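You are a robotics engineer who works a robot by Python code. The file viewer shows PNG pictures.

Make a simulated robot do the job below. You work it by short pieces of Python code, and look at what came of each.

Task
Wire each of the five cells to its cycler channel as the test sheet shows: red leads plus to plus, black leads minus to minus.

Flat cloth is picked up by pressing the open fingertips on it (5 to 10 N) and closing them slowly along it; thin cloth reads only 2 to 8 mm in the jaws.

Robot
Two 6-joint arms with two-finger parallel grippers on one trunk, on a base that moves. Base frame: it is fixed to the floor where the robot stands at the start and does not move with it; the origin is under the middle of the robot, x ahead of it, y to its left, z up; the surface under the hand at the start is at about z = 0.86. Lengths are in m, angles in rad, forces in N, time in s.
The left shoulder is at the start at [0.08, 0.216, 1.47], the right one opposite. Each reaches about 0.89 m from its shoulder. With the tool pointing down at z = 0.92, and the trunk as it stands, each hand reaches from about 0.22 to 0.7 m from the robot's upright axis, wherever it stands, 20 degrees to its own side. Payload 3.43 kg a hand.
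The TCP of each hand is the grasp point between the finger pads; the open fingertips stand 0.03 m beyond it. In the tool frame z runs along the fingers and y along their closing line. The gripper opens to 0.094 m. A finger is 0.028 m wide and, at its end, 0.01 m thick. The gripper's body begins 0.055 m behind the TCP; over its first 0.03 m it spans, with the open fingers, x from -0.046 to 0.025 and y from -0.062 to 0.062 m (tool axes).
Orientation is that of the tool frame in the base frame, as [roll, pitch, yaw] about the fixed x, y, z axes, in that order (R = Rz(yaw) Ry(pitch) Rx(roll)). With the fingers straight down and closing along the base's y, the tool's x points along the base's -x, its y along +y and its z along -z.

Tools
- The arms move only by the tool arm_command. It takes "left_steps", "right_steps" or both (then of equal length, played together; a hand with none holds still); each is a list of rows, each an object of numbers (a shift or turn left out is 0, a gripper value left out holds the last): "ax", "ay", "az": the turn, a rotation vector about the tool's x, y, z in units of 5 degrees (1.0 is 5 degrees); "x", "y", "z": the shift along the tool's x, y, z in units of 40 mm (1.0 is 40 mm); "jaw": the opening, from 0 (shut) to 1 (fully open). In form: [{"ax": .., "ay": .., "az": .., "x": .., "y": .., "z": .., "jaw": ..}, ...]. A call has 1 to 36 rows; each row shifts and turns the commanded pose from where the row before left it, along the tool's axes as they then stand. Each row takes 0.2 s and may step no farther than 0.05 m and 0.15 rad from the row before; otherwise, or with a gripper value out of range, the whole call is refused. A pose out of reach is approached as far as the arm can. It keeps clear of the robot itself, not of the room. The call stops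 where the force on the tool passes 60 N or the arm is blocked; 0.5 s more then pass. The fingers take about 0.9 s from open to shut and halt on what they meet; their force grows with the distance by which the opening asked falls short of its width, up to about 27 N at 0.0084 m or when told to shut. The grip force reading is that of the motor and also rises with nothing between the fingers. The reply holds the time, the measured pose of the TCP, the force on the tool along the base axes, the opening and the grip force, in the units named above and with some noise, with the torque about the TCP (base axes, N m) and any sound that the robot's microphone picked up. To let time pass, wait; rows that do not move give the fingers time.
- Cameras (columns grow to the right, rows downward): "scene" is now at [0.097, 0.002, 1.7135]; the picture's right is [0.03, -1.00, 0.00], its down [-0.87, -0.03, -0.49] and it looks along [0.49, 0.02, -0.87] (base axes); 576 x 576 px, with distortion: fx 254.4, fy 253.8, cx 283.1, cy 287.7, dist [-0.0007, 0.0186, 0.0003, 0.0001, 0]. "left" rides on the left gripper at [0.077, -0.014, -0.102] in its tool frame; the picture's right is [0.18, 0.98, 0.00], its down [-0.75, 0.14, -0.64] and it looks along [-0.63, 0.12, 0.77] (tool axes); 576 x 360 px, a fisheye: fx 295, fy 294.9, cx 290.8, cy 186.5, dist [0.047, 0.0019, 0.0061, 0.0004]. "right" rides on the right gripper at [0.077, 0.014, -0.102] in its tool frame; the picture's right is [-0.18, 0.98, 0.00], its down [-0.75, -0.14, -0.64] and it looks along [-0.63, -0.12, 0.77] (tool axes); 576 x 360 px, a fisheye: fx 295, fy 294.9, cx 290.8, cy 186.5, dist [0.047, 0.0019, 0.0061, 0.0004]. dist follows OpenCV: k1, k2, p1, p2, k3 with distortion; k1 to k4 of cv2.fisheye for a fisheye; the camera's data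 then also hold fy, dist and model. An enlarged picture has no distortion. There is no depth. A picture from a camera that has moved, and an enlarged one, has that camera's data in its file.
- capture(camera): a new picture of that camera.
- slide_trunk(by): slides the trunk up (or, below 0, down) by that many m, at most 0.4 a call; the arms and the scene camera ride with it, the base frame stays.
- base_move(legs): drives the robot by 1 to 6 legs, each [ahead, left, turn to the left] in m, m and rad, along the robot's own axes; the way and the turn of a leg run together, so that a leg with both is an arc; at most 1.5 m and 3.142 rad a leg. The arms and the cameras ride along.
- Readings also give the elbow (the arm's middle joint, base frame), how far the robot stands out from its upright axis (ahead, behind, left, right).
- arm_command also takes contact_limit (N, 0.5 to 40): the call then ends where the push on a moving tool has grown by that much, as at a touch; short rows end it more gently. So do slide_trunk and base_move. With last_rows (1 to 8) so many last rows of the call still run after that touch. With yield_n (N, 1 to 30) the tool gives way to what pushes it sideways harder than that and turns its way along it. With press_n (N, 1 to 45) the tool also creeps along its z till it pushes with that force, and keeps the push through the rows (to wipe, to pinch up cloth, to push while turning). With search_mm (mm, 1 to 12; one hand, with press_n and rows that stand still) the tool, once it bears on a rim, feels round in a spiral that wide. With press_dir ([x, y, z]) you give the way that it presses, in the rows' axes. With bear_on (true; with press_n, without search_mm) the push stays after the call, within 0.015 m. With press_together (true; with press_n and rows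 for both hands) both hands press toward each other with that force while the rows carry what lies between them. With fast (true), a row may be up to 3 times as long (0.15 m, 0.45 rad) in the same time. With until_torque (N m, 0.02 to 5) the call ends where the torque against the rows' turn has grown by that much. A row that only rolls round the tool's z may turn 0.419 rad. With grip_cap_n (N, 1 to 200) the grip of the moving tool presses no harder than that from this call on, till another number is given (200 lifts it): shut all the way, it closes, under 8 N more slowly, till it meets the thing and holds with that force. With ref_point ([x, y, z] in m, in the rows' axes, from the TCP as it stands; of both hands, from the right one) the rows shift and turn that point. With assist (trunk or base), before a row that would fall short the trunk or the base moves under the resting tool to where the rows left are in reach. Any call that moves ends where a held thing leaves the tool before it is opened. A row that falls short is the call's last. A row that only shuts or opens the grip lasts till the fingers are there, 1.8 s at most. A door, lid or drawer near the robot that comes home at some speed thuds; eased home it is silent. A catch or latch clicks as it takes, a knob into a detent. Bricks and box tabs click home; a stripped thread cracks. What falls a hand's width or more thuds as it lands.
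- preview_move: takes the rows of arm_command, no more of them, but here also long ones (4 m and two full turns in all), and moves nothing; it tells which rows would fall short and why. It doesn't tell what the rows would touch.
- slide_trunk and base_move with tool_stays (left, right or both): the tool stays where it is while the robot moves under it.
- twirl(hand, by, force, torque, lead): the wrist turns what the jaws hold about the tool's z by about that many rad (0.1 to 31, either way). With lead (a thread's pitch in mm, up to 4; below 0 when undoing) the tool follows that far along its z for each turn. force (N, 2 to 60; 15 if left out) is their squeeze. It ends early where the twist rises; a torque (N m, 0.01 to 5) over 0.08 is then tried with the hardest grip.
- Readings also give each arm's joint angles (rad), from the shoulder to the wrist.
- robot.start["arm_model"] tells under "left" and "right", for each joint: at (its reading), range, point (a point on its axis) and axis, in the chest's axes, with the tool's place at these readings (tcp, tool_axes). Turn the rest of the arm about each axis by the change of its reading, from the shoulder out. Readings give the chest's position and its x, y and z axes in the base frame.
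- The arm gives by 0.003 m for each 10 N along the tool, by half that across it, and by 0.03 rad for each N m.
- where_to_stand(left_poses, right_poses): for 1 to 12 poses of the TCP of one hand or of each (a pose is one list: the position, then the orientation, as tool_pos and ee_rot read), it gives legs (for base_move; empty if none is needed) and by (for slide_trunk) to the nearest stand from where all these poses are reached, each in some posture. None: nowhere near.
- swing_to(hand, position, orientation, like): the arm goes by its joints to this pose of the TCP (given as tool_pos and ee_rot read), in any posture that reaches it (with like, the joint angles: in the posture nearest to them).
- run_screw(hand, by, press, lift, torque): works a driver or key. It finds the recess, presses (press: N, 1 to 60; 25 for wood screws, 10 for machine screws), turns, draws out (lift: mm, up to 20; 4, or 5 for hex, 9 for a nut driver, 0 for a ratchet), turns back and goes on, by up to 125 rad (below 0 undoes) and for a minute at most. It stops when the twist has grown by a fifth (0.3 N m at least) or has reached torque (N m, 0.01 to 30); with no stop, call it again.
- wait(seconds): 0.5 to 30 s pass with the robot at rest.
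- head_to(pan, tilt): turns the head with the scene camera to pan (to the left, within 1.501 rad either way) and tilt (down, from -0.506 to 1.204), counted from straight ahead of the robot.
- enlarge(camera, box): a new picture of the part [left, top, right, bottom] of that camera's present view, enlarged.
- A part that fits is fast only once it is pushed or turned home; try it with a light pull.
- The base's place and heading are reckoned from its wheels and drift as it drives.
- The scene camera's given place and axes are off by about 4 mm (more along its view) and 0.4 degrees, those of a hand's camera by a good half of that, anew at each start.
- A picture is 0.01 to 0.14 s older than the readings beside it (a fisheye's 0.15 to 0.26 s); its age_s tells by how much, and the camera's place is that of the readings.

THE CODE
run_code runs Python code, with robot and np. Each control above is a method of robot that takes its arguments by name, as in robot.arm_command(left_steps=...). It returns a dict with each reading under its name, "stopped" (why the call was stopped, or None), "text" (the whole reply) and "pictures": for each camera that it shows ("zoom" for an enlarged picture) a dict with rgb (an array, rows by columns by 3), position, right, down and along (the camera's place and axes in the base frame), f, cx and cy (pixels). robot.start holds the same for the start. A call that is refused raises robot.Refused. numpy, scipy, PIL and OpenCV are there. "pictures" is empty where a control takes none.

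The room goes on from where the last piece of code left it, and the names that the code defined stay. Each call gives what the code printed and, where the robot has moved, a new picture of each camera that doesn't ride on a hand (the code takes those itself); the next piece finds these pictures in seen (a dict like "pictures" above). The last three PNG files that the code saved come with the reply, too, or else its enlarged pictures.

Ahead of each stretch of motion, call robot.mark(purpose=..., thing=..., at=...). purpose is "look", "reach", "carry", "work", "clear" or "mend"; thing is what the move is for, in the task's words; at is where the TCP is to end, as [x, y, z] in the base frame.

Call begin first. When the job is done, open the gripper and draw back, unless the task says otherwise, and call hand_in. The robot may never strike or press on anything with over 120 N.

Request:
begin()

```text
The code runs in /workdir/runs/start0.
time_s: 0.0
left_tool_pos: [0.4586, 0.0497, 0.9991]
left_ee_rot: [-3.142, -0.001, 3.142]
left_force: [1.4, 0.5, 0.4]
left_wrist_torque: [-0.02, 0.02, -0.02]
left_finger_gap: 0.0942
left_gripper_force: 0.0
left_joint angles: [-0.412, 0.188, 0.0, 1.766, 0.0, -1.955, 0.412]
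left_elbow: [0.1765, 0.1739, 1.118]
right_tool_pos: [0.3761, -0.2654, 0.9999]
right_ee_rot: [3.141, 0.003, -3.141]
right_force: [1.0, 0.4, -0.8]
right_wrist_torque: [-0.02, -0.02, -0.02]
right_finger_gap: 0.0941
right_gripper_force: 0.1
right_joint angles: [0.168, -0.112, 0.0, 2.115, 0.0, -2.004, -0.168]
right_elbow: [0.0753, -0.2169, 1.1068]
trunk travel left (down, up): [-0.801, 0.039]
robot x, y, heading: [-0.0001, -0.0004, 0.002]
stands out: [0.509, 0.332, 0.308, 0.328]
chest position: [0.0004, 0.0003, 1.4694]
chest axes: [[1.0, 0.0, -0.0002], [0.0, 1.0, 0.0], [0.0002, 0.0, 1.0]]
head pan, tilt: [0.031, 1.056]
at 0 s; pictures: scene
```

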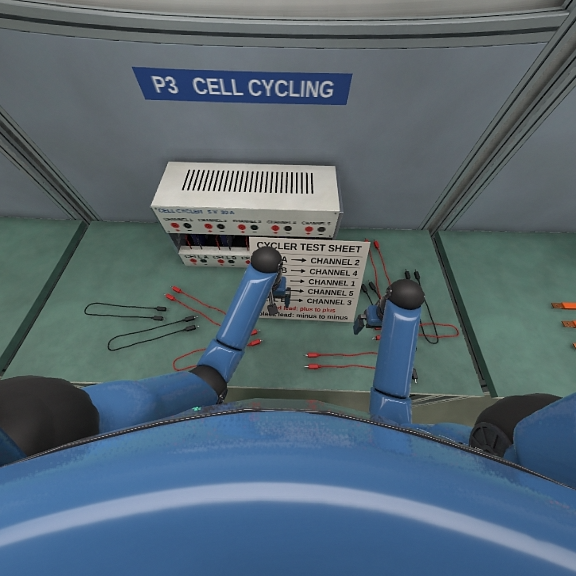

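```python
import numpy as np, cv2
from PIL import Image
print(robot.start.keys())
print(robot.start['arm_model'])
def save(p,name):
    Image.fromarray(p['rgb']).save(name)
r=robot.enlarge(camera='scene',box=[140,150,380,390])
z=r['pictures']['zoom']; print({k:v for k,v in z.items() if k!='rgb'}, z['rgb'].shape)
save(z,'z1.png')
r=robot.capture(camera='left'); pl=r['pictures']['left']; save(pl,'l.png'); print({k:v for k,v in pl.items() if k!='rgb'})
r=robot.capture(camera='right'); pr=r['pictures']['right']; save(pr,'r.png')
print({k:v for k,v in robot.start['pictures']['scene'].items() if k!='rgb'})
```

```text
dict_keys(['stopped', 'text', 'time_s', 'left_tool_pos', 'left_ee_rot', 'left_force', 'left_wrist_torque', 'left_finger_gap', 'left_gripper_force', 'left_joint angles', 'left_elbow', 'right_tool_pos', 'right_ee_rot', 'right_force', 'right_wrist_torque', 'right_finger_gap', 'right_gripper_force', 'right_joint angles', 'right_elbow', 'trunk travel left (down, up)', 'robot x, y, heading', 'stands out', 'chest position', 'chest axes', 'head pan, tilt', 'pictures', 'arm_model'])
{'left': {'at': [-0.41137, 0.1878, 0.0, 1.76662, 0.0, -1.95442, 0.41137], 'range': [[-1.8675, 1.8675], [-1.15192, 2.16421], [0.0, 0.0], [0.03491, 2.56563], [-2.86234, 2.86234], [-2.00713, 2.00713], [-3.00197, 3.00197]], 'point': [[0.0797, 0.2157, 0.1021], [0.0797, 0.2157, 0.0002], [0.0984, 0.2076, -0.1066], [0.1751, 0.1741, -0.3489], [0.2742, 0.1309, -0.3452], [0.4577, 0.0508, -0.2644], [0.4577, 0.0508, -0.3344]], 'axis': [[-0.0002, 0.0, 1.0], [-0.3999, -0.9166, 0.0], [0.0, 0.0, 0.0], [-0.3999, -0.9166, 0.0], [-0.8499, 0.3708, -0.3744], [-0.3999, -0.9166, -0.0001], [-0.0002, 0.0, 1.0]], 'slides': [False, False, False, False, False, False, False], 'tcp': [0.4578, 0.0508, -0.4694], 'tool_axes':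 [[-1.0, 0.0, -0.0002], [0.0, 1.0, 0.0], [0.0002, 0.0, -1.0]]}, 'right': {'at': [0.16825, -0.11188, 0.0, 2.11551, 0.0, -2.00364, -0.16825], 'range': [[-1.8675, 1.8675], [-1.15192, 2.16421], [0.0, 0.0], [0.03491, 2.56563], [-2.86234, 2.86234], [-2.00713, 2.00713], [-3.00197, 3.00197]], 'point': [[0.0797, -0.2156, 0.1021], [0.0797, -0.2156, 0.0002], [0.0678, -0.2135, -0.1078], [0.0762, -0.215, -0.3641], [0.1824, -0.233, -0.355], [0.3757, -0.2658, -0.2644], [0.3757, -0.2658, -0.3344]], 'axis': [[0.0002, 0.0, -1.0], [-0.1674, -0.9859, 0.0], [0.0, 0.0, 0.0], [-0.1674, -0.9859, 0.0], [0.8949, -0.152, 0.4196], [-0.1674, -0.9859, 0.0001], [0.0002, -0.0001, -1.0]], 'slides': [False, False, False, False, False, False, False], 'tcp': [0.3757, -0.2658, -0.4694], 'tool_axes': [[-1.0, 0.0, -0.0002], [0.0, 1.0, -0.0001], [0.0002, -0.0001, -1.0]]}}
{'position': array([0.097 , 0.002 , 1.7135]), 'right': array([ 0.031 , -0.9995,  0.    ]), 'down': array([-0.8701, -0.027 , -0.4922]), 'along': array([ 0.4919,  0.0153, -0.8705]), 'f': 609.5, 'cx': 343.0, 'cy': 330.3, 'age_s': 0.089} (576, 576, 3)
{'position': array([0.3796, 0.0357, 1.1018]), 'right': array([-1.832e-01,  9.831e-01, -5.000e-04]), 'down': array([0.7533, 0.1407, 0.6425]), 'along': array([ 0.6317,  0.1173, -0.7663]), 'f': 295.0, 'cx': 290.8, 'cy': 186.5, 'fy': 294.9, 'dist': array([0.047 , 0.0019, 0.0061, 0.0004]), 'model': 'fisheye', 'age_s': 0.188}
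{'position': array([0.097 , 0.002 , 1.7135]), 'right': array([ 0.031 , -0.9995,  0.    ]), 'down': array([-0.8701, -0.027 , -0.4922]), 'along': array([ 0.4919,  0.0153, -0.8705]), 'f': 254.4, 'cx': 283.1, 'cy': 287.7, 'fy': 253.8, 'dist': array([-0.0007,  0.0186,  0.0003,  0.0001,  0.    ]), 'model': 'radial', 'age_s': 0.089}
at 0 s; pictures: z1.png, l.png, r.png
```

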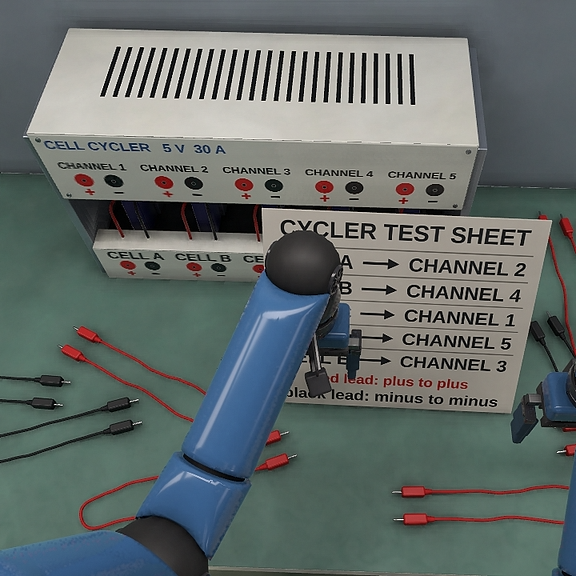

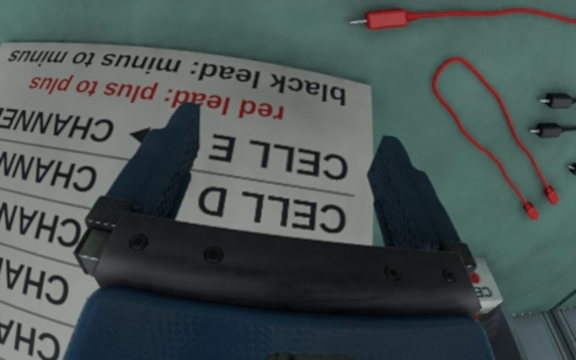

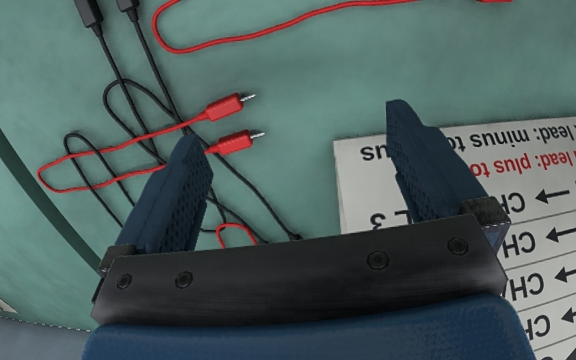

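```python
def zoom(box,name,cam='scene'):
    z=robot.enlarge(camera=cam,box=box)['pictures']['zoom']; save(z,name); return z
za=zoom([70,260,270,460],'za.png')
zb=zoom([290,220,490,420],'zb.png')
zc=zoom([150,190,270,310],'zc.png')
```

```text
at 0 s; pictures: za.png, zb.png, zc.png
```

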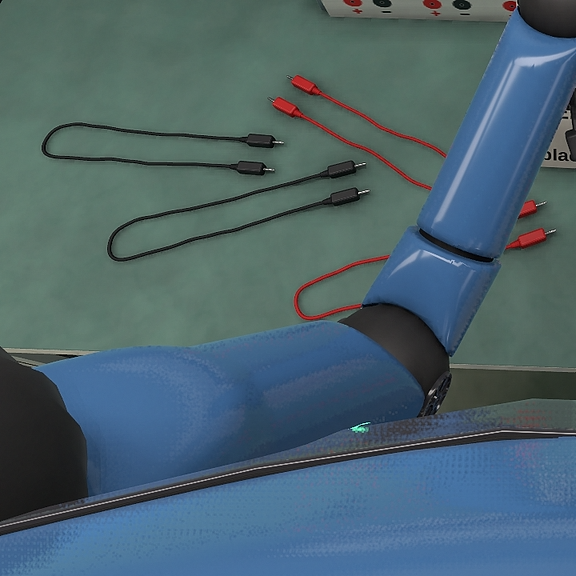

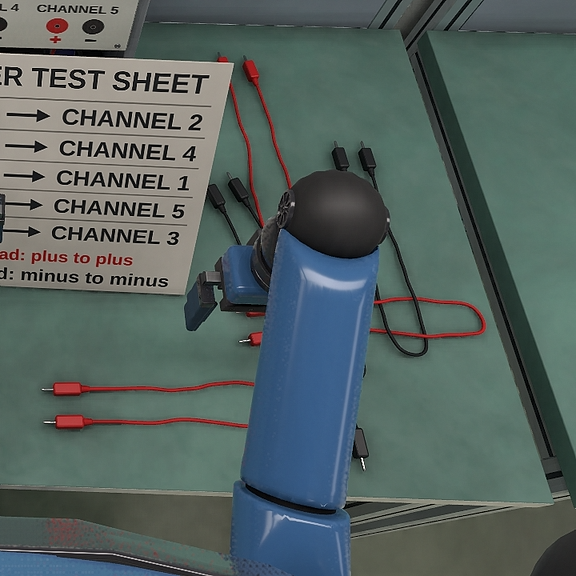

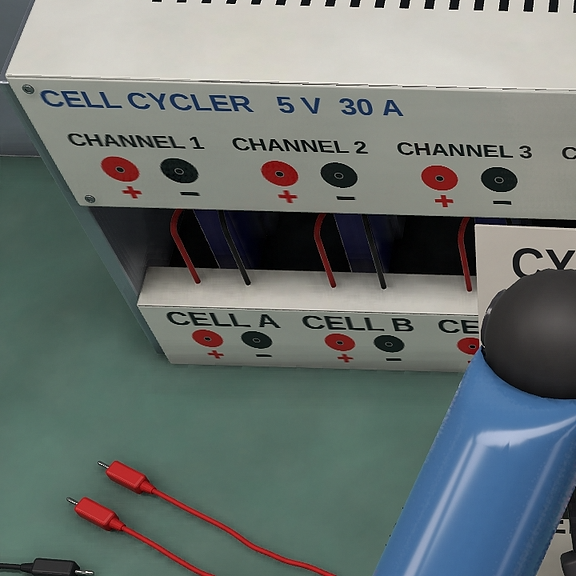

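```python
from scipy.spatial.transform import Rotation as Rot
np.set_printoptions(precision=4,suppress=True,linewidth=150)
def ray(p,uv):
    u,v=uv
    fx=p['f']; fy=p.get('fy',fx)
    K=np.array([[fx,0,p['cx']],[0,fy,p['cy']],[0,0,1.]])
    pt=np.array([[[u,v]]],float)
    m=p.get('model')
    if m=='fisheye':
        x,y=(u-p['cx'])/fx,(v-p['cy'])/fy
        td=np.hypot(x,y); th=td; k=p['dist']
        for _ in range(20):
            th=td/(1+k[0]*th**2+k[1]*th**4+k[2]*th**6+k[3]*th**8)
        s=np.sin(th)/max(td,1e-9)
        d=x*s*p['right']+y*s*p['down']+np.cos(th)*p['along']
        return np.array(p['position']),d/np.linalg.norm(d)
    elif m=='radial':
        x,y=cv2.undistortPoints(pt,K,np.array(p['dist']))[0,0]
    else:
        x,y=(u-p['cx'])/fx,(v-p['cy'])/fy
    d=x*np.array(p['right'])+y*np.array(p['down'])+np.array(p['along'])
    return np.array(p['position']),d/np.linalg.norm(d)
def proj(p,P):
    d=np.array(P,float)-p['position']
    c=np.array([d@p['right'],d@p['down'],d@p['along']])
    fx=p['f']; fy=p.get('fy',fx); m=p.get('model')
    if m=='fisheye':
        r=np.hypot(c[0],c[1]); th=np.arctan2(r,c[2]); k=p['dist']
        td=th*(1+k[0]*th**2+k[1]*th**4+k[2]*th**6+k[3]*th**8)
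        x,y=c[0]/max(r,1e-9)*td,c[1]/max(r,1e-9)*td
    else:
        x,y=c[0]/c[2],c[1]/c[2]
        if m=='radial':
            k=p['dist']; r2=x*x+y*y; s=1+k[0]*r2+k[1]*r2**2+k[4]*r2**3
            x,y=x*s+2*k[2]*x*y+k[3]*(r2+2*x*x), y*s+k[2]*(r2+2*y*y)+2*k[3]*x*y
    return np.array([x*fx+p['cx'],y*fy+p['cy']])
def onz(p,uv,z=0.86):
    o,d=ray(p,uv); return o+d*(z-o[2])/d[2]
def onplane(p,uv,P0,n):
    o,d=ray(p,uv); return o+d*((np.array(P0)-o)@n)/(d@n)
def tri(*obs):
    A=np.zeros((3,3)); b=np.zeros(3); rs=[ray(p,uv) for p,uv in obs]
    for o,d in rs:
        M=np.eye(3)-np.outer(d,d); A+=M; b+=M@o
    P=np.linalg.solve(A,b)
    return P,[float(np.linalg.norm(np.cross(P-o,d))) for o,d in rs]
z1=z
print('sheet BR',tri((z1,(515,412)),(pr,(333,140))))
print('sheet BL on table', onz(pl,(371,87)))
print('red plug tip', tri((z1,(74,328)),(pl,(534,222))), tri((z1,(57,346)),(pl,(556,207))))
print('red near', tri((z1,(289,434)),(pl,(349,22))))
for n,uv in dict(panelBL=(171,364),panelBR=(470,373)).items(): print(n,onz(zc,uv))
print('table edge',onz(zb,(0,488)),onz(zb,(550,504)),onz(zb,(400,30)))
zd=zoom([230,225,380,335],'zd.png')
ze=zoom([300,150,400,250],'ze.png')
```

```text
sheet BR (array([ 0.4411, -0.2404,  0.8726]), [0.0007220604619440235, 0.0007220604619441911])
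sheet BL on table [0.455  0.1206 0.86  ]
red plug tip (array([0.5754, 0.4509, 0.8594]), [0.004448001887880292, 0.004448001887879944]) (array([0.5393, 0.4684, 0.8623]), [0.0034811112371925185, 0.003481111237192433])
red near (array([0.4076, 0.0914, 0.8429]), [0.0012083892030077133, 0.0012083892030077027])
panelBL [0.669  0.4148 0.86  ]
panelBR [0.6677 0.1609 0.86  ]
table edge [ 0.2124 -0.0131  0.86  ] [ 0.2146 -0.6083  0.86  ] [ 0.8907 -0.6146  0.86  ]
at 0 s; pictures: zd.png, ze.png
```

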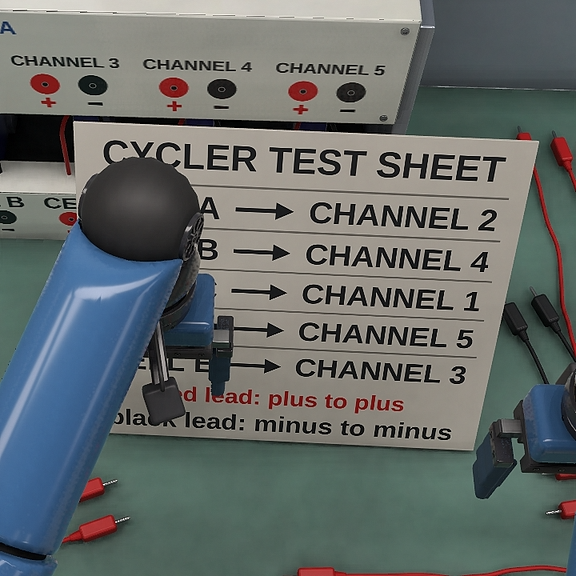

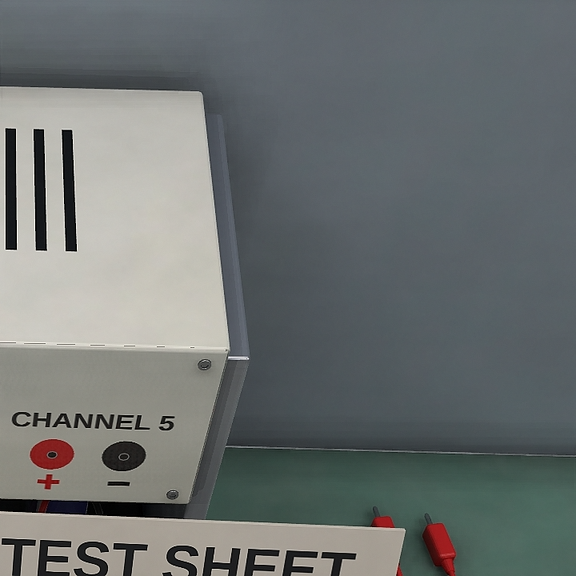

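```python
l1=zoom([376,130,576,330],'l1.png','left')
l2=zoom([100,0,400,260],'l2.png','left')
r1=zoom([300,60,576,360],'r1.png','right')
```

```text
at 0 s; pictures: l1.png, l2.png, r1.png
```

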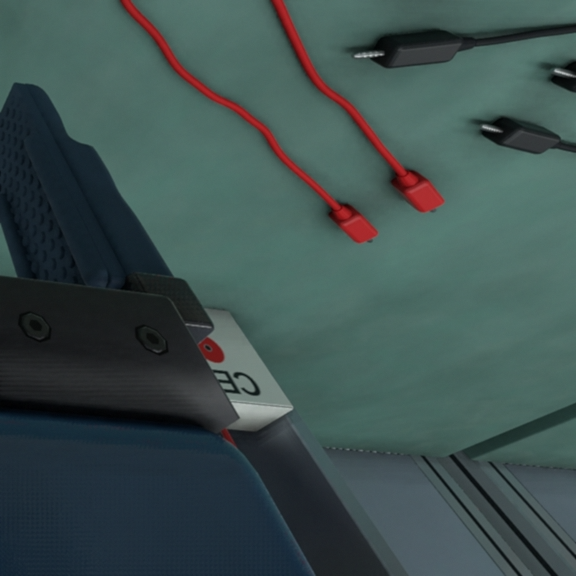

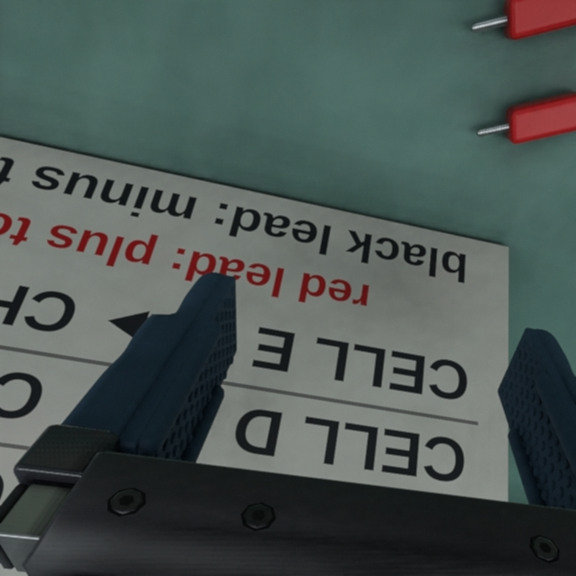

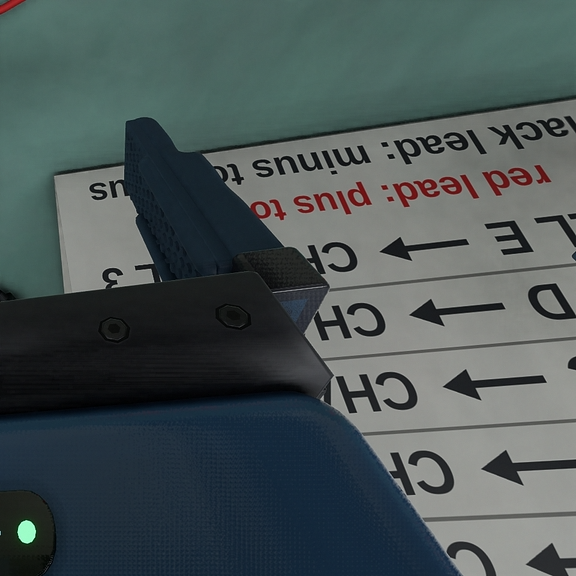

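```python
for a,b in [((283,367),(379,249)),((286,330),(409,315)),((289,291),(443,386)),((292,252),(481,468))]:
    print(tri((zd,a),(r1,b)))
print('cellA+',tri((zc,(207,338)),(l1,(208,348))))
print('panel TL front',tri((zc,(137,305)),(l1,(293,408))))
print('panel BL front',tri((zc,(171,364)),(l1,(229,311))))
print('sheet BR',tri((zd,(473,449)),(r1,(54,173))))
print('arrow E',tri((zd,(283,367)),(l2,(108,321))))
print('plug tips', tri((za,(546,201)),(l2,(478,133))), tri((za,(556,230)),(l2,(473,28))))
print('black tip', tri((za,(370,190)),(l1,(355,56))),tri((za,(367,163)),(l1,(482,127))))
```

```text
(array([ 0.4875, -0.0562,  0.9376]), [0.0002498951567448492, 0.00024989515674469224])
(array([ 0.5067, -0.0568,  0.9714]), [0.0005702158180779381, 0.0005702158180779637])
(array([ 0.5259, -0.0568,  1.0038]), [0.00013005813865327065, 0.00013005813865359344])
(array([ 0.5443, -0.0572,  1.0362]), [9.568710905426743e-05, 9.568710905413366e-05])
cellA+ (array([0.675 , 0.3741, 0.8935]), [0.001742695608358993, 0.001742695608359031])
panel TL front (array([0.6753, 0.4168, 0.9361]), [0.001840465197197206, 0.0018404651971973183])
panel BL front (array([0.6743, 0.4169, 0.8549]), [0.001698460576987384, 0.0016984605769872342])
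sheet BR (array([ 0.447 , -0.2387,  0.8596]), [0.0005145622869927093, 0.0005145622869927475])
arrow E (array([ 0.4863, -0.0557,  0.9409]), [0.0006695855199039114, 0.0006695855199036959])
plug tips (array([0.4076, 0.0902, 0.8553]), [0.0022351618410678263, 0.0022351618410678727]) (array([0.3712, 0.0754, 0.8575]), [0.0019172843330946996, 0.0019172843330946686])
black tip (array([0.4333, 0.3141, 0.8583]), [0.017196214998515758, 0.01719621499851574]) (array([0.4304, 0.2922, 0.9407]), [0.012712912673021779, 0.012712912673021803])
at 0 s; pictures: none, as the robot has not moved
```

```python
X=np.array([1.,0,0]);Y=np.array([0,1.,0]);Z=np.array([0,0,1.])
for uv in [(207,338),(256,340),(339,342),(388,344),(470,346)]: print('cell',onplane(zc,uv,[0.675,0,0],X))
for uv in [(120,169),(179,171),(280,173),(339,175),(439,178),(499,180)]: print('ch',onplane(zc,uv,[0.675,0,0],X))
for uv in [(45,84),(93,85),(173,87),(222,89),(303,91),(351,92)]: print('ch',onplane(zd,uv,[0.675,0,0],X))
print('cycler corners',[onplane(zc,uv,[0.675,0,0],X) for uv in [(7,76),(78,205)]],[onplane(ze,uv,[0.675,0,0],X) for uv in [(229,350),(186,503)]])
n=np.array([-np.cos(np.radians(30)),0,np.sin(np.radians(30))])
print('sheet',[onplane(zd,uv,[0.4875,-0.0562,0.9376],n) for uv in [(74,122),(538,141),(473,449)]])
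def proj_many(p,P):
    d=P-p['position']; c=np.stack([d@p['right'],d@p['down'],d@p['along']],-1)
    fx=p['f']; fy=p.get('fy',fx); m=p.get('model')
    if m=='fisheye':
        r=np.hypot(c[...,0],c[...,1]); th=np.arctan2(r,c[...,2]); k=p['dist']
        td=th*(1+k[0]*th**2+k[1]*th**4+k[2]*th**6+k[3]*th**8)
        x,y=c[...,0]/np.maximum(r,1e-9)*td,c[...,1]/np.maximum(r,1e-9)*td
    else:
        x,y=c[...,0]/c[...,2],c[...,1]/c[...,2]
        if m=='radial':
            k=p['dist']; r2=x*x+y*y; s=1+k[0]*r2+k[1]*r2**2+k[4]*r2**3
            x,y=x*s+2*k[2]*x*y+k[3]*(r2+2*x*x), y*s+k[2]*(r2+2*y*y)+2*k[3]*x*y
    return np.stack([x*fx+p['cx'],y*fy+p['cy']],-1)
def ortho(pics,xr,yr,z,res=0.001,grid=0.1):
    xs=np.arange(xr[1],xr[0],-res); ys=np.arange(yr[1],yr[0],-res)
    P=np.stack([*np.meshgrid(xs,ys,indexing='ij'),np.full((len(xs),len(ys)),z)],-1)
    out=np.zeros((len(xs),len(ys),3),np.uint8)
    for p in pics:
        uv=proj_many(p,P).astype(np.float32); h,w=p['rgb'].shape[:2]
        m=(uv[...,0]>=0)&(uv[...,0]<w-1)&(uv[...,1]>=0)&(uv[...,1]<h-1)
        im=cv2.remap(np.ascontiguousarray(p['rgb']),uv[...,0],uv[...,1],cv2.INTER_CUBIC); out[m]=im[m]
    if grid:
        for x in np.arange(np.ceil(xr[0]/grid)*grid,xr[1],grid):
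            i=int(round((xr[1]-x)/res)); cv2.line(out,(0,i),(12,i),(255,255,0),1); cv2.putText(out,'%.2f'%x,(14,i+4),0,0.4,(255,255,0),1)
        for y in np.arange(np.ceil(yr[0]/grid)*grid,yr[1],grid):
            j=int(round((yr[1]-y)/res)); cv2.line(out,(j,0),(j,12),(255,255,0),1); cv2.putText(out,'%.2f'%y,(j-16,24),0,0.4,(255,255,0),1)
    return out
tiles=[robot.enlarge(camera='scene',box=[u,v,u+110,v+110])['pictures']['zoom'] for u in (60,165,270,375) for v in (205,310)]
Image.fromarray(ortho(tiles,(0.18,0.92),(-0.68,0.85),0.862,0.00125)).save('o.png')
```

```text
cell [0.675  0.3758 0.8909]
cell [0.675  0.3354 0.8899]
cell [0.675  0.2665 0.89  ]
cell [0.675  0.226  0.8889]
cell [0.675  0.1581 0.8891]
ch [0.675  0.3746 1.0886]
ch [0.675  0.3341 1.088 ]
ch [0.675  0.2645 1.0884]
ch [0.675  0.2241 1.0878]
ch [0.675  0.1556 1.0871]
ch [0.675  0.1146 1.0865]
ch [0.675  0.1552 1.0871]
ch [0.675  0.1143 1.0873]
ch [0.675  0.0461 1.0871]
ch [0.675  0.0045 1.0861]
ch [ 0.675  -0.0643  1.086 ]
ch [ 0.675  -0.1049  1.0861]
cycler corners [array([0.675 , 0.4157, 1.1699]), array([0.675 , 0.4188, 1.0509])] [array([ 0.675 , -0.1489,  1.1665]), array([ 0.675 , -0.1466,  1.0471])]
sheet [array([0.598 , 0.1182, 1.1291]), array([ 0.5949, -0.2408,  1.1236]), array([ 0.4448, -0.2372,  0.8636])]
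at 0 s; pictures: o.png
```

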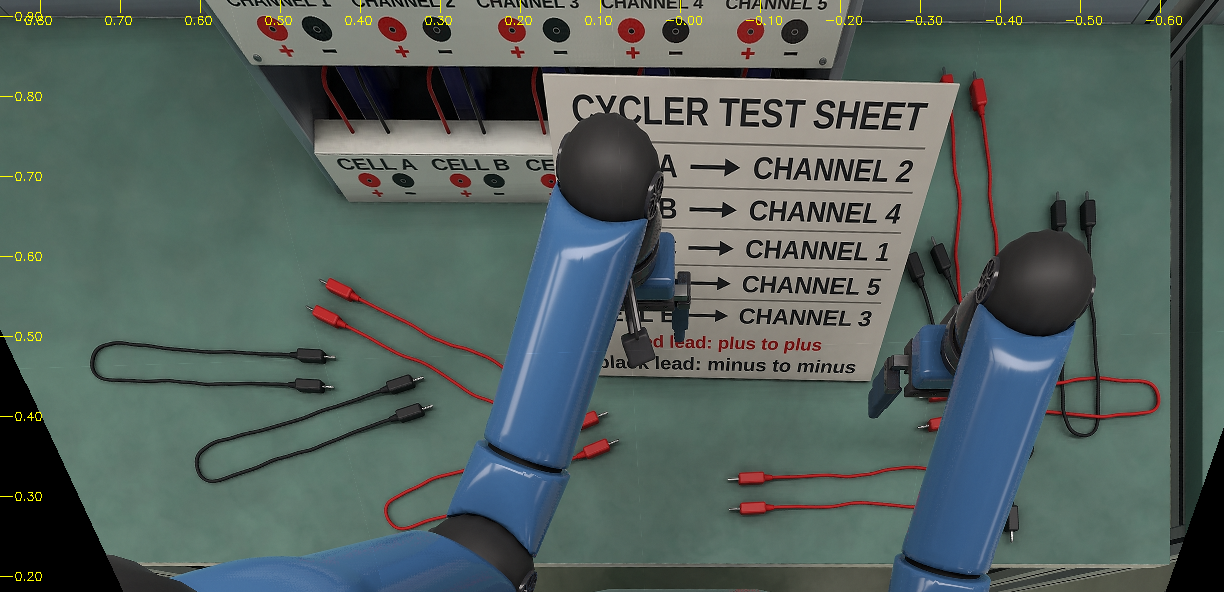

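```python
from scipy.optimize import least_squares
AM=robot.start['arm_model']
S={'r':robot.start}
def Rm(rpy): return Rot.from_euler('xyz',rpy).as_matrix()
def rpy(R): return Rot.from_matrix(R).as_euler('xyz')
def rv(v): return Rot.from_rotvec(v).as_matrix()
def chest():
    r=S['r']; return np.array(r['chest position']),np.array(r['chest axes']).T
def fk(h,q,ch=None,pts=False):
    m=AM[h]; R=np.eye(3); t=np.zeros(3); P=[]
    for i in range(7):
        a=np.array(m['axis'][i]); p=np.array(m['point'][i]); P.append(R@p+t)
        if np.linalg.norm(a)<.5: continue
        Ri=rv(a/np.linalg.norm(a)*(q[i]-m['at'][i])); ti=p-Ri@p
        t=R@ti+t; R=R@Ri
    cp,cR=ch or chest()
    pos=cp+cR@(R@np.array(m['tcp'])+t); Rt=cR@R@np.array(m['tool_axes']).T
    if pts: return pos,Rt,[cp+cR@p for p in P]
    return pos,Rt
IDX=[0,1,3,4,5,6]
def ik(h,pos,R,q0=None,ch=None):
    m=AM[h]; rg=np.array(m['range'])[IDX]
    q0=np.array(S['r'][h+'_joint angles'] if q0 is None else q0,float)
    def f(x):
        q=np.zeros(7); q[IDX]=x; p,Rt=fk(h,q,ch)
        return np.r_[p-pos,0.2*Rot.from_matrix(Rt@R.T).as_rotvec()]
    s=least_squares(f,np.clip(q0[IDX],rg[:,0]+1e-4,rg[:,1]-1e-4),bounds=(rg[:,0],rg[:,1]),xtol=1e-6,ftol=1e-8,max_nfev=60)
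    q=np.zeros(7); q[IDX]=s.x
    return q,float(np.linalg.norm(s.fun))
def ik_all(h,pos,R,ch=None):
    out=[]
    for j5,j6,j7 in [(0,-1,0),(0,-1,2.5),(0,-1,-2.5),(2,1,0),(-2,1,0),(2,1,2.5),(-2,1,-2.5),(2,1,-2.5),(-2,1,2.5),(0,.8,0)]:
        q,e=ik(h,pos,R,[0,.4,0,1.3,j5,j6,j7],ch)
        if e<1e-3 and not any(np.abs(q-o).max()<.05 for o in out): out.append(q)
    return out
def frame(z,y):
    z=np.array(z,float); z/=np.linalg.norm(z); y=np.array(y,float); y=y-z*(y@z); y/=np.linalg.norm(y)
    return np.stack([np.cross(y,z),y,z],1)
for h in ('left','right'):
    print(fk(h,S['r'][h+'_joint angles'])[0],S['r'][h+'_tool_pos'])
up=np.array([.5,0,.866])
for h in ('left','right'):
  for s in (1,-1):
    print('top grip',h,s,ik_all(h,np.array([0.597,-0.06,1.127])-0.0*up,frame(-up,s*n)))
def Rtilt(yaw,th,flip=False):
    # fingers lean forward by th toward the heading yaw; camera behind (or ahead when flip)
    f=np.array([np.cos(yaw),np.sin(yaw),0]); l=np.array([-np.sin(yaw),np.cos(yaw),0])
    return frame(f*np.sin(th)-Z*np.cos(th),-l if flip else l)
for th in (20,30,45):
  for y in (0.375,0.155,-0.105):
    for zz in (0.905,1.10):
      print(th,y,zz,[ (h[0],np.round(ik(h,np.array([0.635,y,zz]),Rtilt(0,np.radians(th)))[0],2),round(ik(h,np.array([0.635,y,zz]),Rtilt(0,np.radians(th)))[1],3)) for h in ('left','right')])
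```

```text
[0.4579 0.0509 0.9998] [0.4586, 0.0497, 0.9991]
[ 0.3758 -0.2654  0.9997] [0.3761, -0.2654, 0.9999]
top grip left 1 []
top grip left -1 []
top grip right 1 []
top grip right -1 []
20 0.375 0.905 [('l', array([ 0.32,  0.47,  0.  ,  1.01,  0.12, -1.15, -0.35]), 0.0), ('r', array([-0.86,  0.96,  0.  ,  0.22, -0.29, -0.65,  1.  ]), 0.138)]
20 0.375 1.1 [('l', array([ 0.32,  0.52,  0.  ,  1.54,  0.11, -1.73, -0.28]), 0.0), ('r', array([-0.87,  1.21,  0.  ,  0.22, -0.27, -0.98,  0.94]), 0.076)]
20 0.155 0.905 [('l', array([-0.13,  0.39,  0.  ,  1.13, -0.05, -1.18,  0.14]), 0.0), ('r', array([-0.65,  0.91,  0.  ,  0.22, -0.27, -0.79,  0.8 ]), 0.025)]
20 0.155 1.1 [('l', array([-0.13,  0.47,  0.  ,  1.64, -0.04, -1.76,  0.11]), 0.0), ('r', array([-0.65,  0.83,  0.  ,  0.98, -0.21, -1.53,  0.63]), 0.0)]
20 -0.105 0.905 [('l', array([-0.58,  0.9 ,  0.  ,  0.22, -0.26, -0.82,  0.73]), 0.005), ('r', array([-0.22,  0.42,  0.  ,  1.09, -0.08, -1.17,  0.24]), 0.0)]
20 -0.105 1.1 [('l', array([-0.58,  0.73,  0.  ,  1.17, -0.19, -1.61,  0.55]), 0.0), ('r', array([-0.22,  0.49,  0.  ,  1.6 , -0.08, -1.75,  0.2 ]), 0.0)]
30 0.375 0.905 [('l', array([ 0.34,  0.37,  0.  ,  1.12,  0.2 , -1.  , -0.4 ]), 0.0), ('r', array([-0.88,  0.94,  0.  ,  0.22, -0.48, -0.59,  1.13]), 0.131)]
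30 0.375 1.1 [('l', array([ 0.34,  0.43,  0.  ,  1.65,  0.17, -1.58, -0.29]), 0.0), ('r', array([-0.9 ,  1.19,  0.  ,  0.22, -0.44, -0.91,  1.04]), 0.065)]
30 0.155 0.905 [('l', array([-0.13,  0.3 ,  0.  ,  1.23, -0.08, -1.01,  0.16]), 0.0), ('r', array([-0.68,  0.88,  0.  ,  0.22, -0.48, -0.7 ,  0.98]), 0.015)]
30 0.155 1.1 [('l', array([-0.13,  0.37,  0.  ,  1.74, -0.07, -1.59,  0.11]), 0.0), ('r', array([-0.69,  0.73,  0.  ,  1.12, -0.32, -1.44,  0.66]), 0.0)]
30 -0.105 0.905 [('l', array([-0.62,  0.72,  0.  ,  0.52, -0.4 , -0.84,  0.83]), 0.0), ('r', array([-0.24,  0.32,  0.  ,  1.19, -0.14, -1.01,  0.28]), 0.0)]
30 -0.105 1.1 [('l', array([-0.62,  0.63,  0.  ,  1.3 , -0.29, -1.5 ,  0.57]), 0.0), ('r', array([-0.24,  0.39,  0.  ,  1.71, -0.12, -1.59,  0.21]), 0.0)]
45 0.375 0.905 [('l', array([ 0.37,  0.26,  0.  ,  1.17,  0.4 , -0.73, -0.57]), 0.0), ('r', array([-0.91,  0.91,  0.  ,  0.22, -0.82, -0.54,  1.39]), 0.128)]
45 0.375 1.1 [('l', array([ 0.37,  0.29,  0.  ,  1.75,  0.27, -1.3 , -0.34]), 0.0), ('r', array([-0.94,  1.15,  0.  ,  0.22, -0.73, -0.83,  1.24]), 0.055)]
45 0.155 0.905 [('l', array([-0.15,  0.18,  0.  ,  1.28, -0.16, -0.69,  0.23]), 0.0), ('r', array([-0.73,  0.82,  0.  ,  0.22, -0.94, -0.6 ,  1.41]), 0.009)]
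45 0.155 1.1 [('l', array([-0.15,  0.23,  0.  ,  1.84, -0.11, -1.29,  0.13]), 0.0), ('r', array([-0.73,  0.61,  0.  ,  1.24, -0.52, -1.26,  0.74]), 0.0)]
45 -0.105 0.905 [('l', array([-0.66,  0.59,  0.  ,  0.64, -0.73, -0.71,  1.11]), 0.0), ('r', array([-0.26,  0.21,  0.  ,  1.24, -0.29, -0.71,  0.41]), 0.0)]
45 -0.105 1.1 [('l', array([-0.66,  0.51,  0.  ,  1.41, -0.47, -1.28,  0.65]), 0.0), ('r', array([-0.26,  0.25,  0.  ,  1.81, -0.19, -1.3 ,  0.24]), 0.0)]
at 0 s; pictures: none, as the robot has not moved
```

```python
def zat(P,name=None,cam='scene',half=48,ref=None):
    p=ref or robot.capture(camera=cam)['pictures'][cam]
    u,v=proj(p,P); h,w=p['rgb'].shape[:2]
    u=int(np.clip(round(u),half,w-half)); v=int(np.clip(round(v),half,h-half))
    zz=robot.enlarge(camera=cam,box=[u-half,v-half,u+half,v+half])['pictures']['zoom']
    if name: save(zz,name)
    return zz
p1=zat([0.45,0.41,0.86],'p1.png',half=36)
p2=zat([0.4076,0.115,0.86],'p2.png','left',half=48)
p3=zat([0.39,-0.32,0.86],'p3.png','right',half=48)
```

```text
at 0 s; pictures: p1.png, p2.png, p3.png
```

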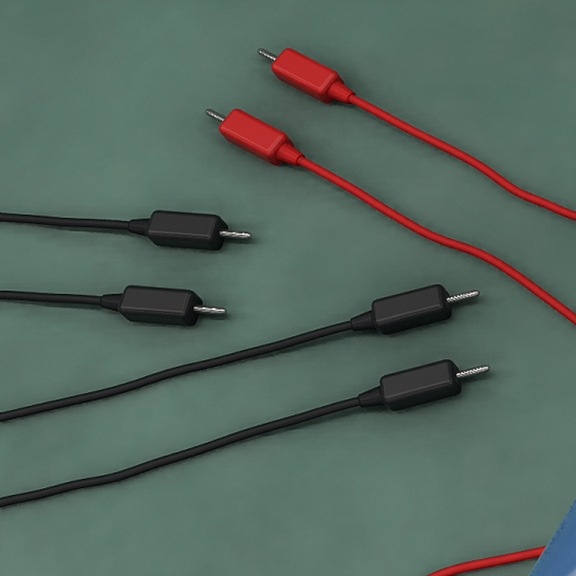

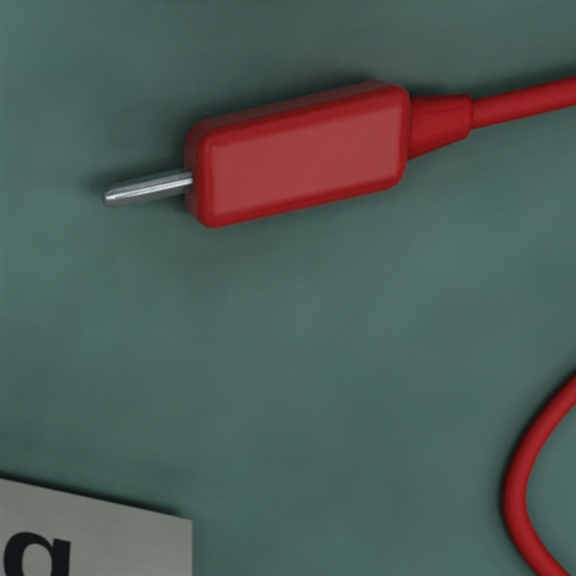

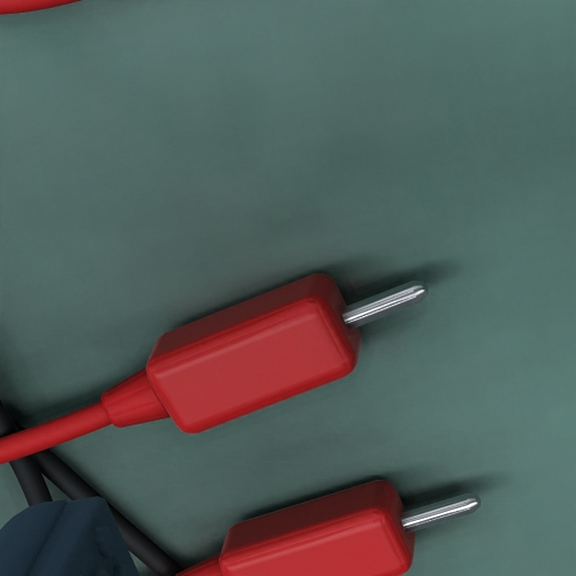

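```python
zt=0.855
def d2(p,a,b,za_,zb_=None):
    A=onz(p,a,za_);B=onz(p,b,za_ if zb_ is None else zb_); return np.linalg.norm((A-B)[:2])
print('len',d2(p2,(197,178),(409,135),zt+.012),'wid',d2(p2,(297,108),(315,207),zt+.012),'pin',d2(p2,(104,199),(192,178),zt+.007),'pin dia',d2(p2,(148,180),(152,197),zt+.007),'relief',d2(p2,(409,128),(472,113),zt+.007),'cable',d2(p2,(520,88),(526,114),zt+.003))
print('len',d2(p3,(165,400),(345,330),zt+.012),'pin',d2(p3,(345,320),(426,290),zt+.007))
for a,b in [((250,235),(130,226)),((226,312),(102,301)),((479,293),(352,325)),((489,368),(360,401)),((259,51),(354,99)),((207,112),(302,161))]:
    A=onz(p1,a,zt+.007);B=onz(p1,b,zt+.007); print(A,B,np.linalg.norm(A-B),np.degrees(np.arctan2(*(A-B)[1::-1])))
q1=zat([0.4076,0.115,0.86],'q1.png',half=30)
q2=zat([0.39,-0.30,0.86],'q2.png',half=30)
# fingers of the left hand
f1=zoom([150,80,250,200],'f1.png','left')
```

```text
len 0.03232882776267994 wid 0.014435081961528987 pin 0.014100223926203975 pin dia 0.002580329549012836 relief 0.009514560564626082 cable 0.00403437874625425
len 0.03307998005788722 pin 0.014361247480279829
[0.4736 0.431  0.862 ] [0.4764 0.4873 0.862 ] 0.05642081168148428 -92.83886506765683
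[0.4356 0.4323 0.862 ] [0.4392 0.4896 0.862 ] 0.05741547785049464 -93.55136816112983
[0.4483 0.3203 0.862 ] [0.4311 0.3742 0.862 ] 0.05657342951295756 -72.33355001148526
[0.4128 0.3088 0.862 ] [0.3957 0.3626 0.862 ] 0.056382211318846964 -72.41118717419148
[0.5704 0.4511 0.862 ] [0.5457 0.3993 0.862 ] 0.05740353830902641 64.4554317570966
[0.5365 0.4674 0.862 ] [0.5121 0.4162 0.862 ] 0.05679419750792482 64.52991444727104
at 0 s; pictures: q1.png, q2.png, f1.png
```

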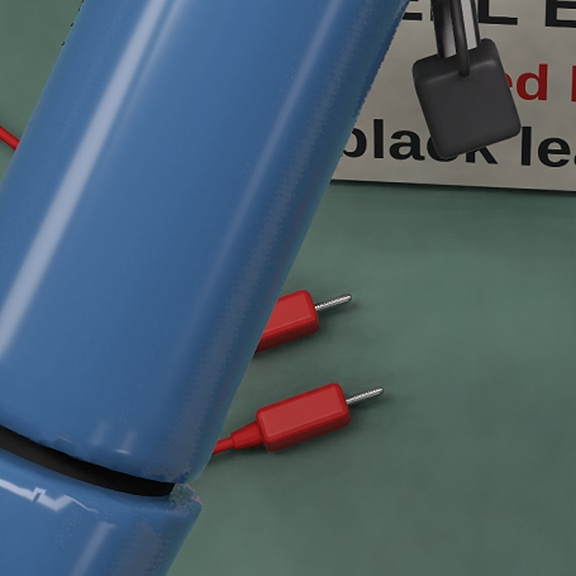

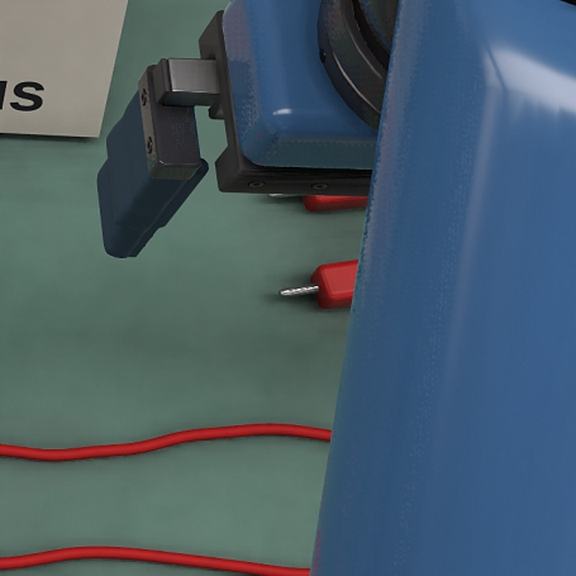

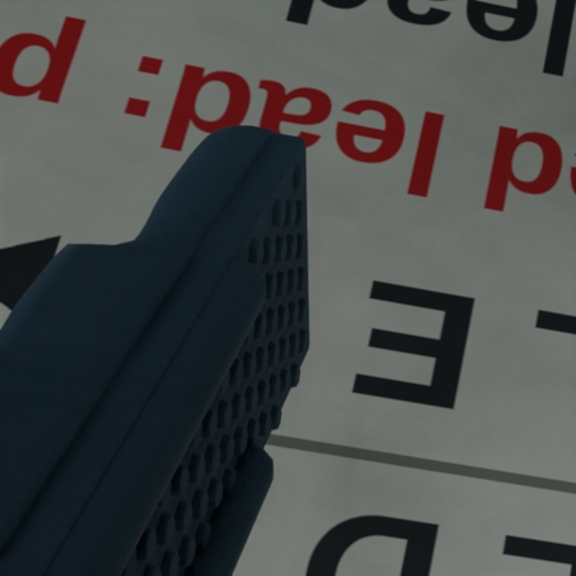

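```python
def pose(h,r=None):
    r=r or S['r']; return np.array(r[h+'_tool_pos'],float),Rm(r[h+'_ee_rot'])
pL,RL=pose('left')
for uv in [(303,140),(308,350),(268,445),(262,275),(265,300),(272,460),(130,576)]:
    P=onplane(f1,uv,pL+RL@np.array([0,-0.047,0]),RL[:,1]); print(uv,RL.T@(P-pL))
print(tri((q1,(352,297)),(p2,(104,199))), tri((q2,(279,293)),(p3,(426,290))))
print('L-R', )
def grasp_pose(tip,yaw,th=np.radians(30),back=0.043,h=0.027):
    f=np.array([np.cos(yaw),np.sin(yaw),0]); return np.array(tip)-f*back+Z*h,Rtilt(yaw,th)
for h,tip,yaw in [('left',[0.4736,0.431,0.862],-93),('left',[0.4128,0.3088,0.862],-72),('left',[0.57,0.451,0.862],64),('left',[0.4076,0.09,0.862],-72),('left',[0.32,-0.06,0.862],92),('right',[0.32,-0.06,0.862],92),('right',[0.385,-0.295,0.862],97),('right',[0.24,-0.41,0.862],175),('right',[0.83,-0.35,0.862],5),('right',[0.68,-0.48,0.862],0),('right',[0.62,-0.29,0.862],20)]:
    P,R=grasp_pose(tip,np.radians(yaw)); q,e=ik(h,P,R); print(h,tip,yaw,q.round(2),round(e,4), fk(h,q,pts=True)[2][3].round(2))
```

```text
(303, 140) [ 0.0149 -0.047   0.0274]
(308, 350) [-0.0121 -0.047   0.0275]
(268, 445) [-0.0129 -0.047   0.0095]
(262, 275) [ 0.0081 -0.047   0.0103]
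(265, 300) [ 0.0048 -0.047   0.0109]
(272, 460) [-0.016  -0.047   0.0107]
(130, 576) [ 0.0031 -0.047  -0.0287]
(array([0.408 , 0.0902, 0.851 ]), [0.0015238071148657424, 0.001523807114865773]) (array([ 0.392 , -0.3014,  0.8498]), [0.0021107950604993203, 0.0021107950604994236])
L-R
left [0.4736, 0.431, 0.862] -93 [ 0.73  0.66  0.    0.57  0.36 -1.62 -2.41] 0.0 [0.27 0.38 1.21]
left [0.4128, 0.3088, 0.862] -72 [ 0.68  0.04  0.    1.51  0.49 -1.73 -1.9 ] 0.0 [0.12 0.25 1.11]
left [0.57, 0.451, 0.862] 64 [ 0.24  0.25  0.    1.25 -0.43 -1.18  0.98] 0.0 [0.2  0.25 1.13]
left [0.4076, 0.09, 0.862] -72 [ 0.04 -0.2   0.    1.76  0.51 -1.43 -1.34] 0.0 [0.05 0.21 1.11]
left [0.32, -0.06, 0.862] 92 [-1.04  0.41  0.    1.   -0.25 -1.88  2.63] 0.0 [0.17 0.06 1.15]
right [0.32, -0.06, 0.862] 92 [-0.04 -0.3   0.    1.84  0.52 -1.54 -1.58] 0.0 [ 0.01 -0.22  1.11]
right [0.385, -0.295, 0.862] 97 [ 0.61  0.11  0.    1.43  0.4  -1.88 -2.24] 0.0 [ 0.14 -0.26  1.11]
right [0.24, -0.41, 0.862] 175 [ 0.39  0.04  0.    1.44 -0.26 -1.98 -3.  ] 0.1199 [ 0.13 -0.23  1.11]
right [0.83, -0.35, 0.862] 5 [ 0.23  0.87  0.    0.22  0.26 -0.51 -0.5 ] 0.0526 [ 0.37 -0.28  1.26]
right [0.68, -0.48, 0.862] 0 [ 0.53  0.58  0.    0.72  0.34 -0.87 -0.69] 0.0 [ 0.28 -0.33  1.19]
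right [0.62, -0.29, 0.862] 20 [ 0.3   0.2   0.    1.32  0.34 -1.11 -0.74] 0.0 [ 0.18 -0.25  1.12]
at 0 s; pictures: none, as the robot has not moved
```

```python
from scipy.spatial.transform import Slerp
from scipy.ndimage import gaussian_filter1d
JAW={'left':1.0,'right':1.0}
def upd(r):
    if 'left_tool_pos' in r: S['r']=r
    return r
def plan(h,wps,v=0.045,w=0.135,smooth=0.6,start=None,ease=True,nrows=None):
    """wps: (pos,R,jaw) list. Gives poses per row along a rounded path."""
    p0,R0=start or pose(h)
    P=[p0];Rs=[R0];J=[JAW[h]]
    for wp in wps:
        P.append(np.array(wp[0],float));Rs.append(Rs[-1] if wp[1] is None else wp[1]);J.append(J[-1] if len(wp)<3 or wp[2] is None else wp[2])
    s=[0]
    for i in range(1,len(P)):
        s.append(s[-1]+max(np.linalg.norm(P[i]-P[i-1])/v,np.linalg.norm(Rot.from_matrix(Rs[i]@Rs[i-1].T).as_rotvec())/w,1e-3))
    s=np.array(s);N=600;t=np.linspace(0,s[-1],N)
    pp=np.stack([np.interp(t,s,np.array(P)[:,k]) for k in range(3)],1)
    qq=Slerp(s,Rot.from_matrix(np.array(Rs)))(np.clip(t,0,s[-1])).as_quat()
    for i in range(1,N):
        if qq[i]@qq[i-1]<0: qq[i]*=-1
    jj=np.interp(t,s,J)
    def sm(a):
        if smooth<=0 or len(P)<3: return a
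        ext=np.r_[2*a[0]-a[:0:-1],a,2*a[-1]-a[-2::-1]]
        return gaussian_filter1d(ext,min(smooth/s[-1]*N,N/5),axis=0)[N-1:2*N-1]
    pp=sm(pp);qq=sm(qq);qq/=np.linalg.norm(qq,axis=1)[:,None]
    n=nrows or int(np.ceil(s[-1]))+(1 if ease and s[-1]>1 else 0); n=max(n,1)
    wgt=np.ones(n)
    if ease and n>=3: wgt[0]=wgt[-1]=0.5
    u=np.cumsum(wgt)/wgt.sum()
    out=[]
    for x in u:
        i=int(round(x*(N-1))); out.append((pp[i],Rot.from_quat(qq[i]).as_matrix(),float(jj[i])))
    out[-1]=(P[-1],Rs[-1],J[-1])
    return out
def rows_of(h,poses,start=None,jaw=True):
    p,R=start or pose(h); rows=[]; jl=JAW[h]
    for P,Rn,j in poses:
        d=R.T@(P-p)/0.04; a=np.degrees(Rot.from_matrix(R.T@Rn).as_rotvec())/5
        row=dict(x=float(d[0]),y=float(d[1]),z=float(d[2]),ax=float(a[0]),ay=float(a[1]),az=float(a[2]))
        if jaw and j is not None and abs(j-jl)>1e-6: row['jaw']=float(np.clip(j,0,1)); jl=j
        rows.append(row); p,R=P,Rn
    return rows
ZT=0.85; PX=0.675
SHEET=dict(on=True,o=np.array([0.443,-0.24,0.857]),u=np.array([0,1.,0]),v=np.array([.5,0,.866]),W=0.36,H=0.31)
def hand_pts(h,jaw):
    g=jaw*0.094/2; pts=[]
    for s in (1,-1):
        for x in (-.014,0,.014):
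            for z,t in ((.03,.01),(.01,.014),(-.02,.02),(-.055,.022)):
                pts+= [[x,s*g,z],[x,s*(g+t),z]]
    for x in (-.046,-.01,.025):
        for y in (-.062,-.03,0,.03,.062):
            for z in (-.055,-.085,-.12): pts.append([x,y,z])
    for a in np.arange(0,6.28,.785):
        for z in (-.15,-.18,-.21,-.24): pts.append([.047*np.cos(a),.047*np.sin(a),z])
    cy=-.014 if h=='left' else .014
    for dx in (-.022,.022):
        for dy in (-.02,.02):
            for dz in (-.022,.012): pts.append([.077+dx,cy+dy,-.102+dz])
    return np.array(pts)
def clear(h,P,R,jaw,q=None):
    W=hand_pts(h,jaw)@R.T+P; rad=np.zeros(len(W))
    if q is not None:
        J=fk(h,q,pts=True)[2]; A=np.array([J[3]+(J[5]-J[3])*t for t in np.linspace(0,1,8)]); W=np.r_[W,A]; rad=np.r_[rad,np.full(8,.055)]
    o={}
    o['table']=(W[:,2]-ZT-rad)[W[:,0]>0.19].min() if (W[:,0]>0.19).any() else 1
    d=np.maximum(np.maximum(np.array([PX,-0.16,0])-W,W-np.array([0.9,0.43,1.17])),0); o['cycler']=(np.linalg.norm(d,axis=1)-rad).min()
    if SHEET['on']:
        D=W-SHEET['o']; c=SHEET['o']+np.clip(D@SHEET['u'],0,SHEET['W'])[:,None]*SHEET['u']+np.clip(D@SHEET['v'],0,SHEET['H'])[:,None]*SHEET['v']
        o['sheet']=(np.linalg.norm(W-c,axis=1)-rad).min()
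    return o
def check(h,poses,q=None,verbose=True):
    q=np.array(S['r'][h+'_joint angles']) if q is None else q; worst={}; emax=0; dq=0
    for i,(P,R,j) in enumerate(poses):
        qn,e=ik(h,P,R,q); dq=max(dq,np.abs(qn-q).max()); q=qn; emax=max(emax,e)
        for k,v in clear(h,P,R,j,q).items():
            if k not in worst or v<worst[k][0]: worst[k]=(round(float(v),3),i)
    if verbose: print(h,len(poses),'rows; ik err %.4f dq %.2f'%(emax,dq),worst,'q',q.round(2))
    return emax,worst,q
def brief(r,hs=('left','right')):
    for h in hs: print(h,'p',np.array(r[h+'_tool_pos']),'rpy',np.degrees(r[h+'_ee_rot']).round(1),'F',r[h+'_force'],'T',r[h+'_wrist_torque'],'gap',r[h+'_finger_gap'],'grip',r[h+'_gripper_force'])
    print('t',r['time_s'],'stopped',r['stopped'],[l for l in r['text'].split('\n') if not l.startswith(('left_','right_','time_s','trunk travel','robot x','stands out','chest','head pan'))])
def run(h,poses,quiet=False,start=None,**kw):
    r=upd(robot.arm_command(**{h+'_steps':rows_of(h,poses,start)},**kw))
    if poses[-1][2] is not None: JAW[h]=poses[-1][2]
    if not quiet:
        brief(r,(h,)); p,R=pose(h); print('  err mm',((p-poses[-1][0])*1e3).round(1),'deg',np.degrees(Rot.from_matrix(R@poses[-1][1].T).as_rotvec()).round(2))
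    return r
TH=np.radians(30)
Pg,Rg=grasp_pose([0.476,0.433,0.858],np.radians(-93))
hov=Pg-Rg[:,2]*0.07+Z*0.01
ps=plan('left',[([0.44,0.17,1.0],Rtilt(np.radians(-20),np.radians(6))),(hov,Rg,0.36)])
check('left',ps)
r=robot.preview_move(left_steps=rows_of('left',ps)); print(r['text'])
```

```text
left 14 rows; ik err 0.0000 dq 0.25 {'table': (0.073, 13), 'cycler': (0.137, 11), 'sheet': (0.03, 0)} q [ 0.78  0.68  0.    0.75  0.36 -1.82 -2.38]
every row is in reach
at 0 s; pictures: scene
```

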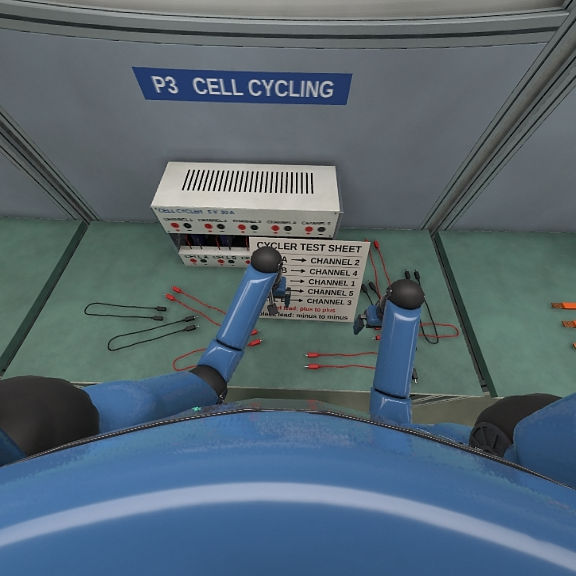

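```python
ps=plan('left',[([0.44,0.17,1.0],Rtilt(np.radians(-20),np.radians(6)),0.8),(hov,Rg,0.30)])
robot.mark(purpose='reach',thing='black lead for cell A, first plug',at=Pg.tolist())
r=run('left',ps)
def cap(cam,name=None):
    r=robot.capture(camera=cam); p=r['pictures'][cam]
    if name: save(p,name)
    return p
c1=cap('left','c1.png')
c1z=zoom([200,40,400,240],'c1z.png','left')
c1s=zoom([0,100,260,360],'c1s.png','left')
print(robot.capture(camera='left').keys())
```

```text
left p [0.4789 0.5122 0.9575] rpy [-179.7   30.3   87.3] F [0.1, -0.5, 0.0] T [-0.01, 0.04, 0.01] gap 0.0281 grip 0.0
t 3.9 stopped None ["left joints allow a turn about the tool's z of: [0.524, -5.236]"]
  err mm [-1.2  1.3  1.9] deg [-0.3   0.24  0.13]
dict_keys(['stopped', 'text', 'taken', 'pictures'])
at 4 s; pictures: scene, c1.png, c1z.png, c1s.png
```

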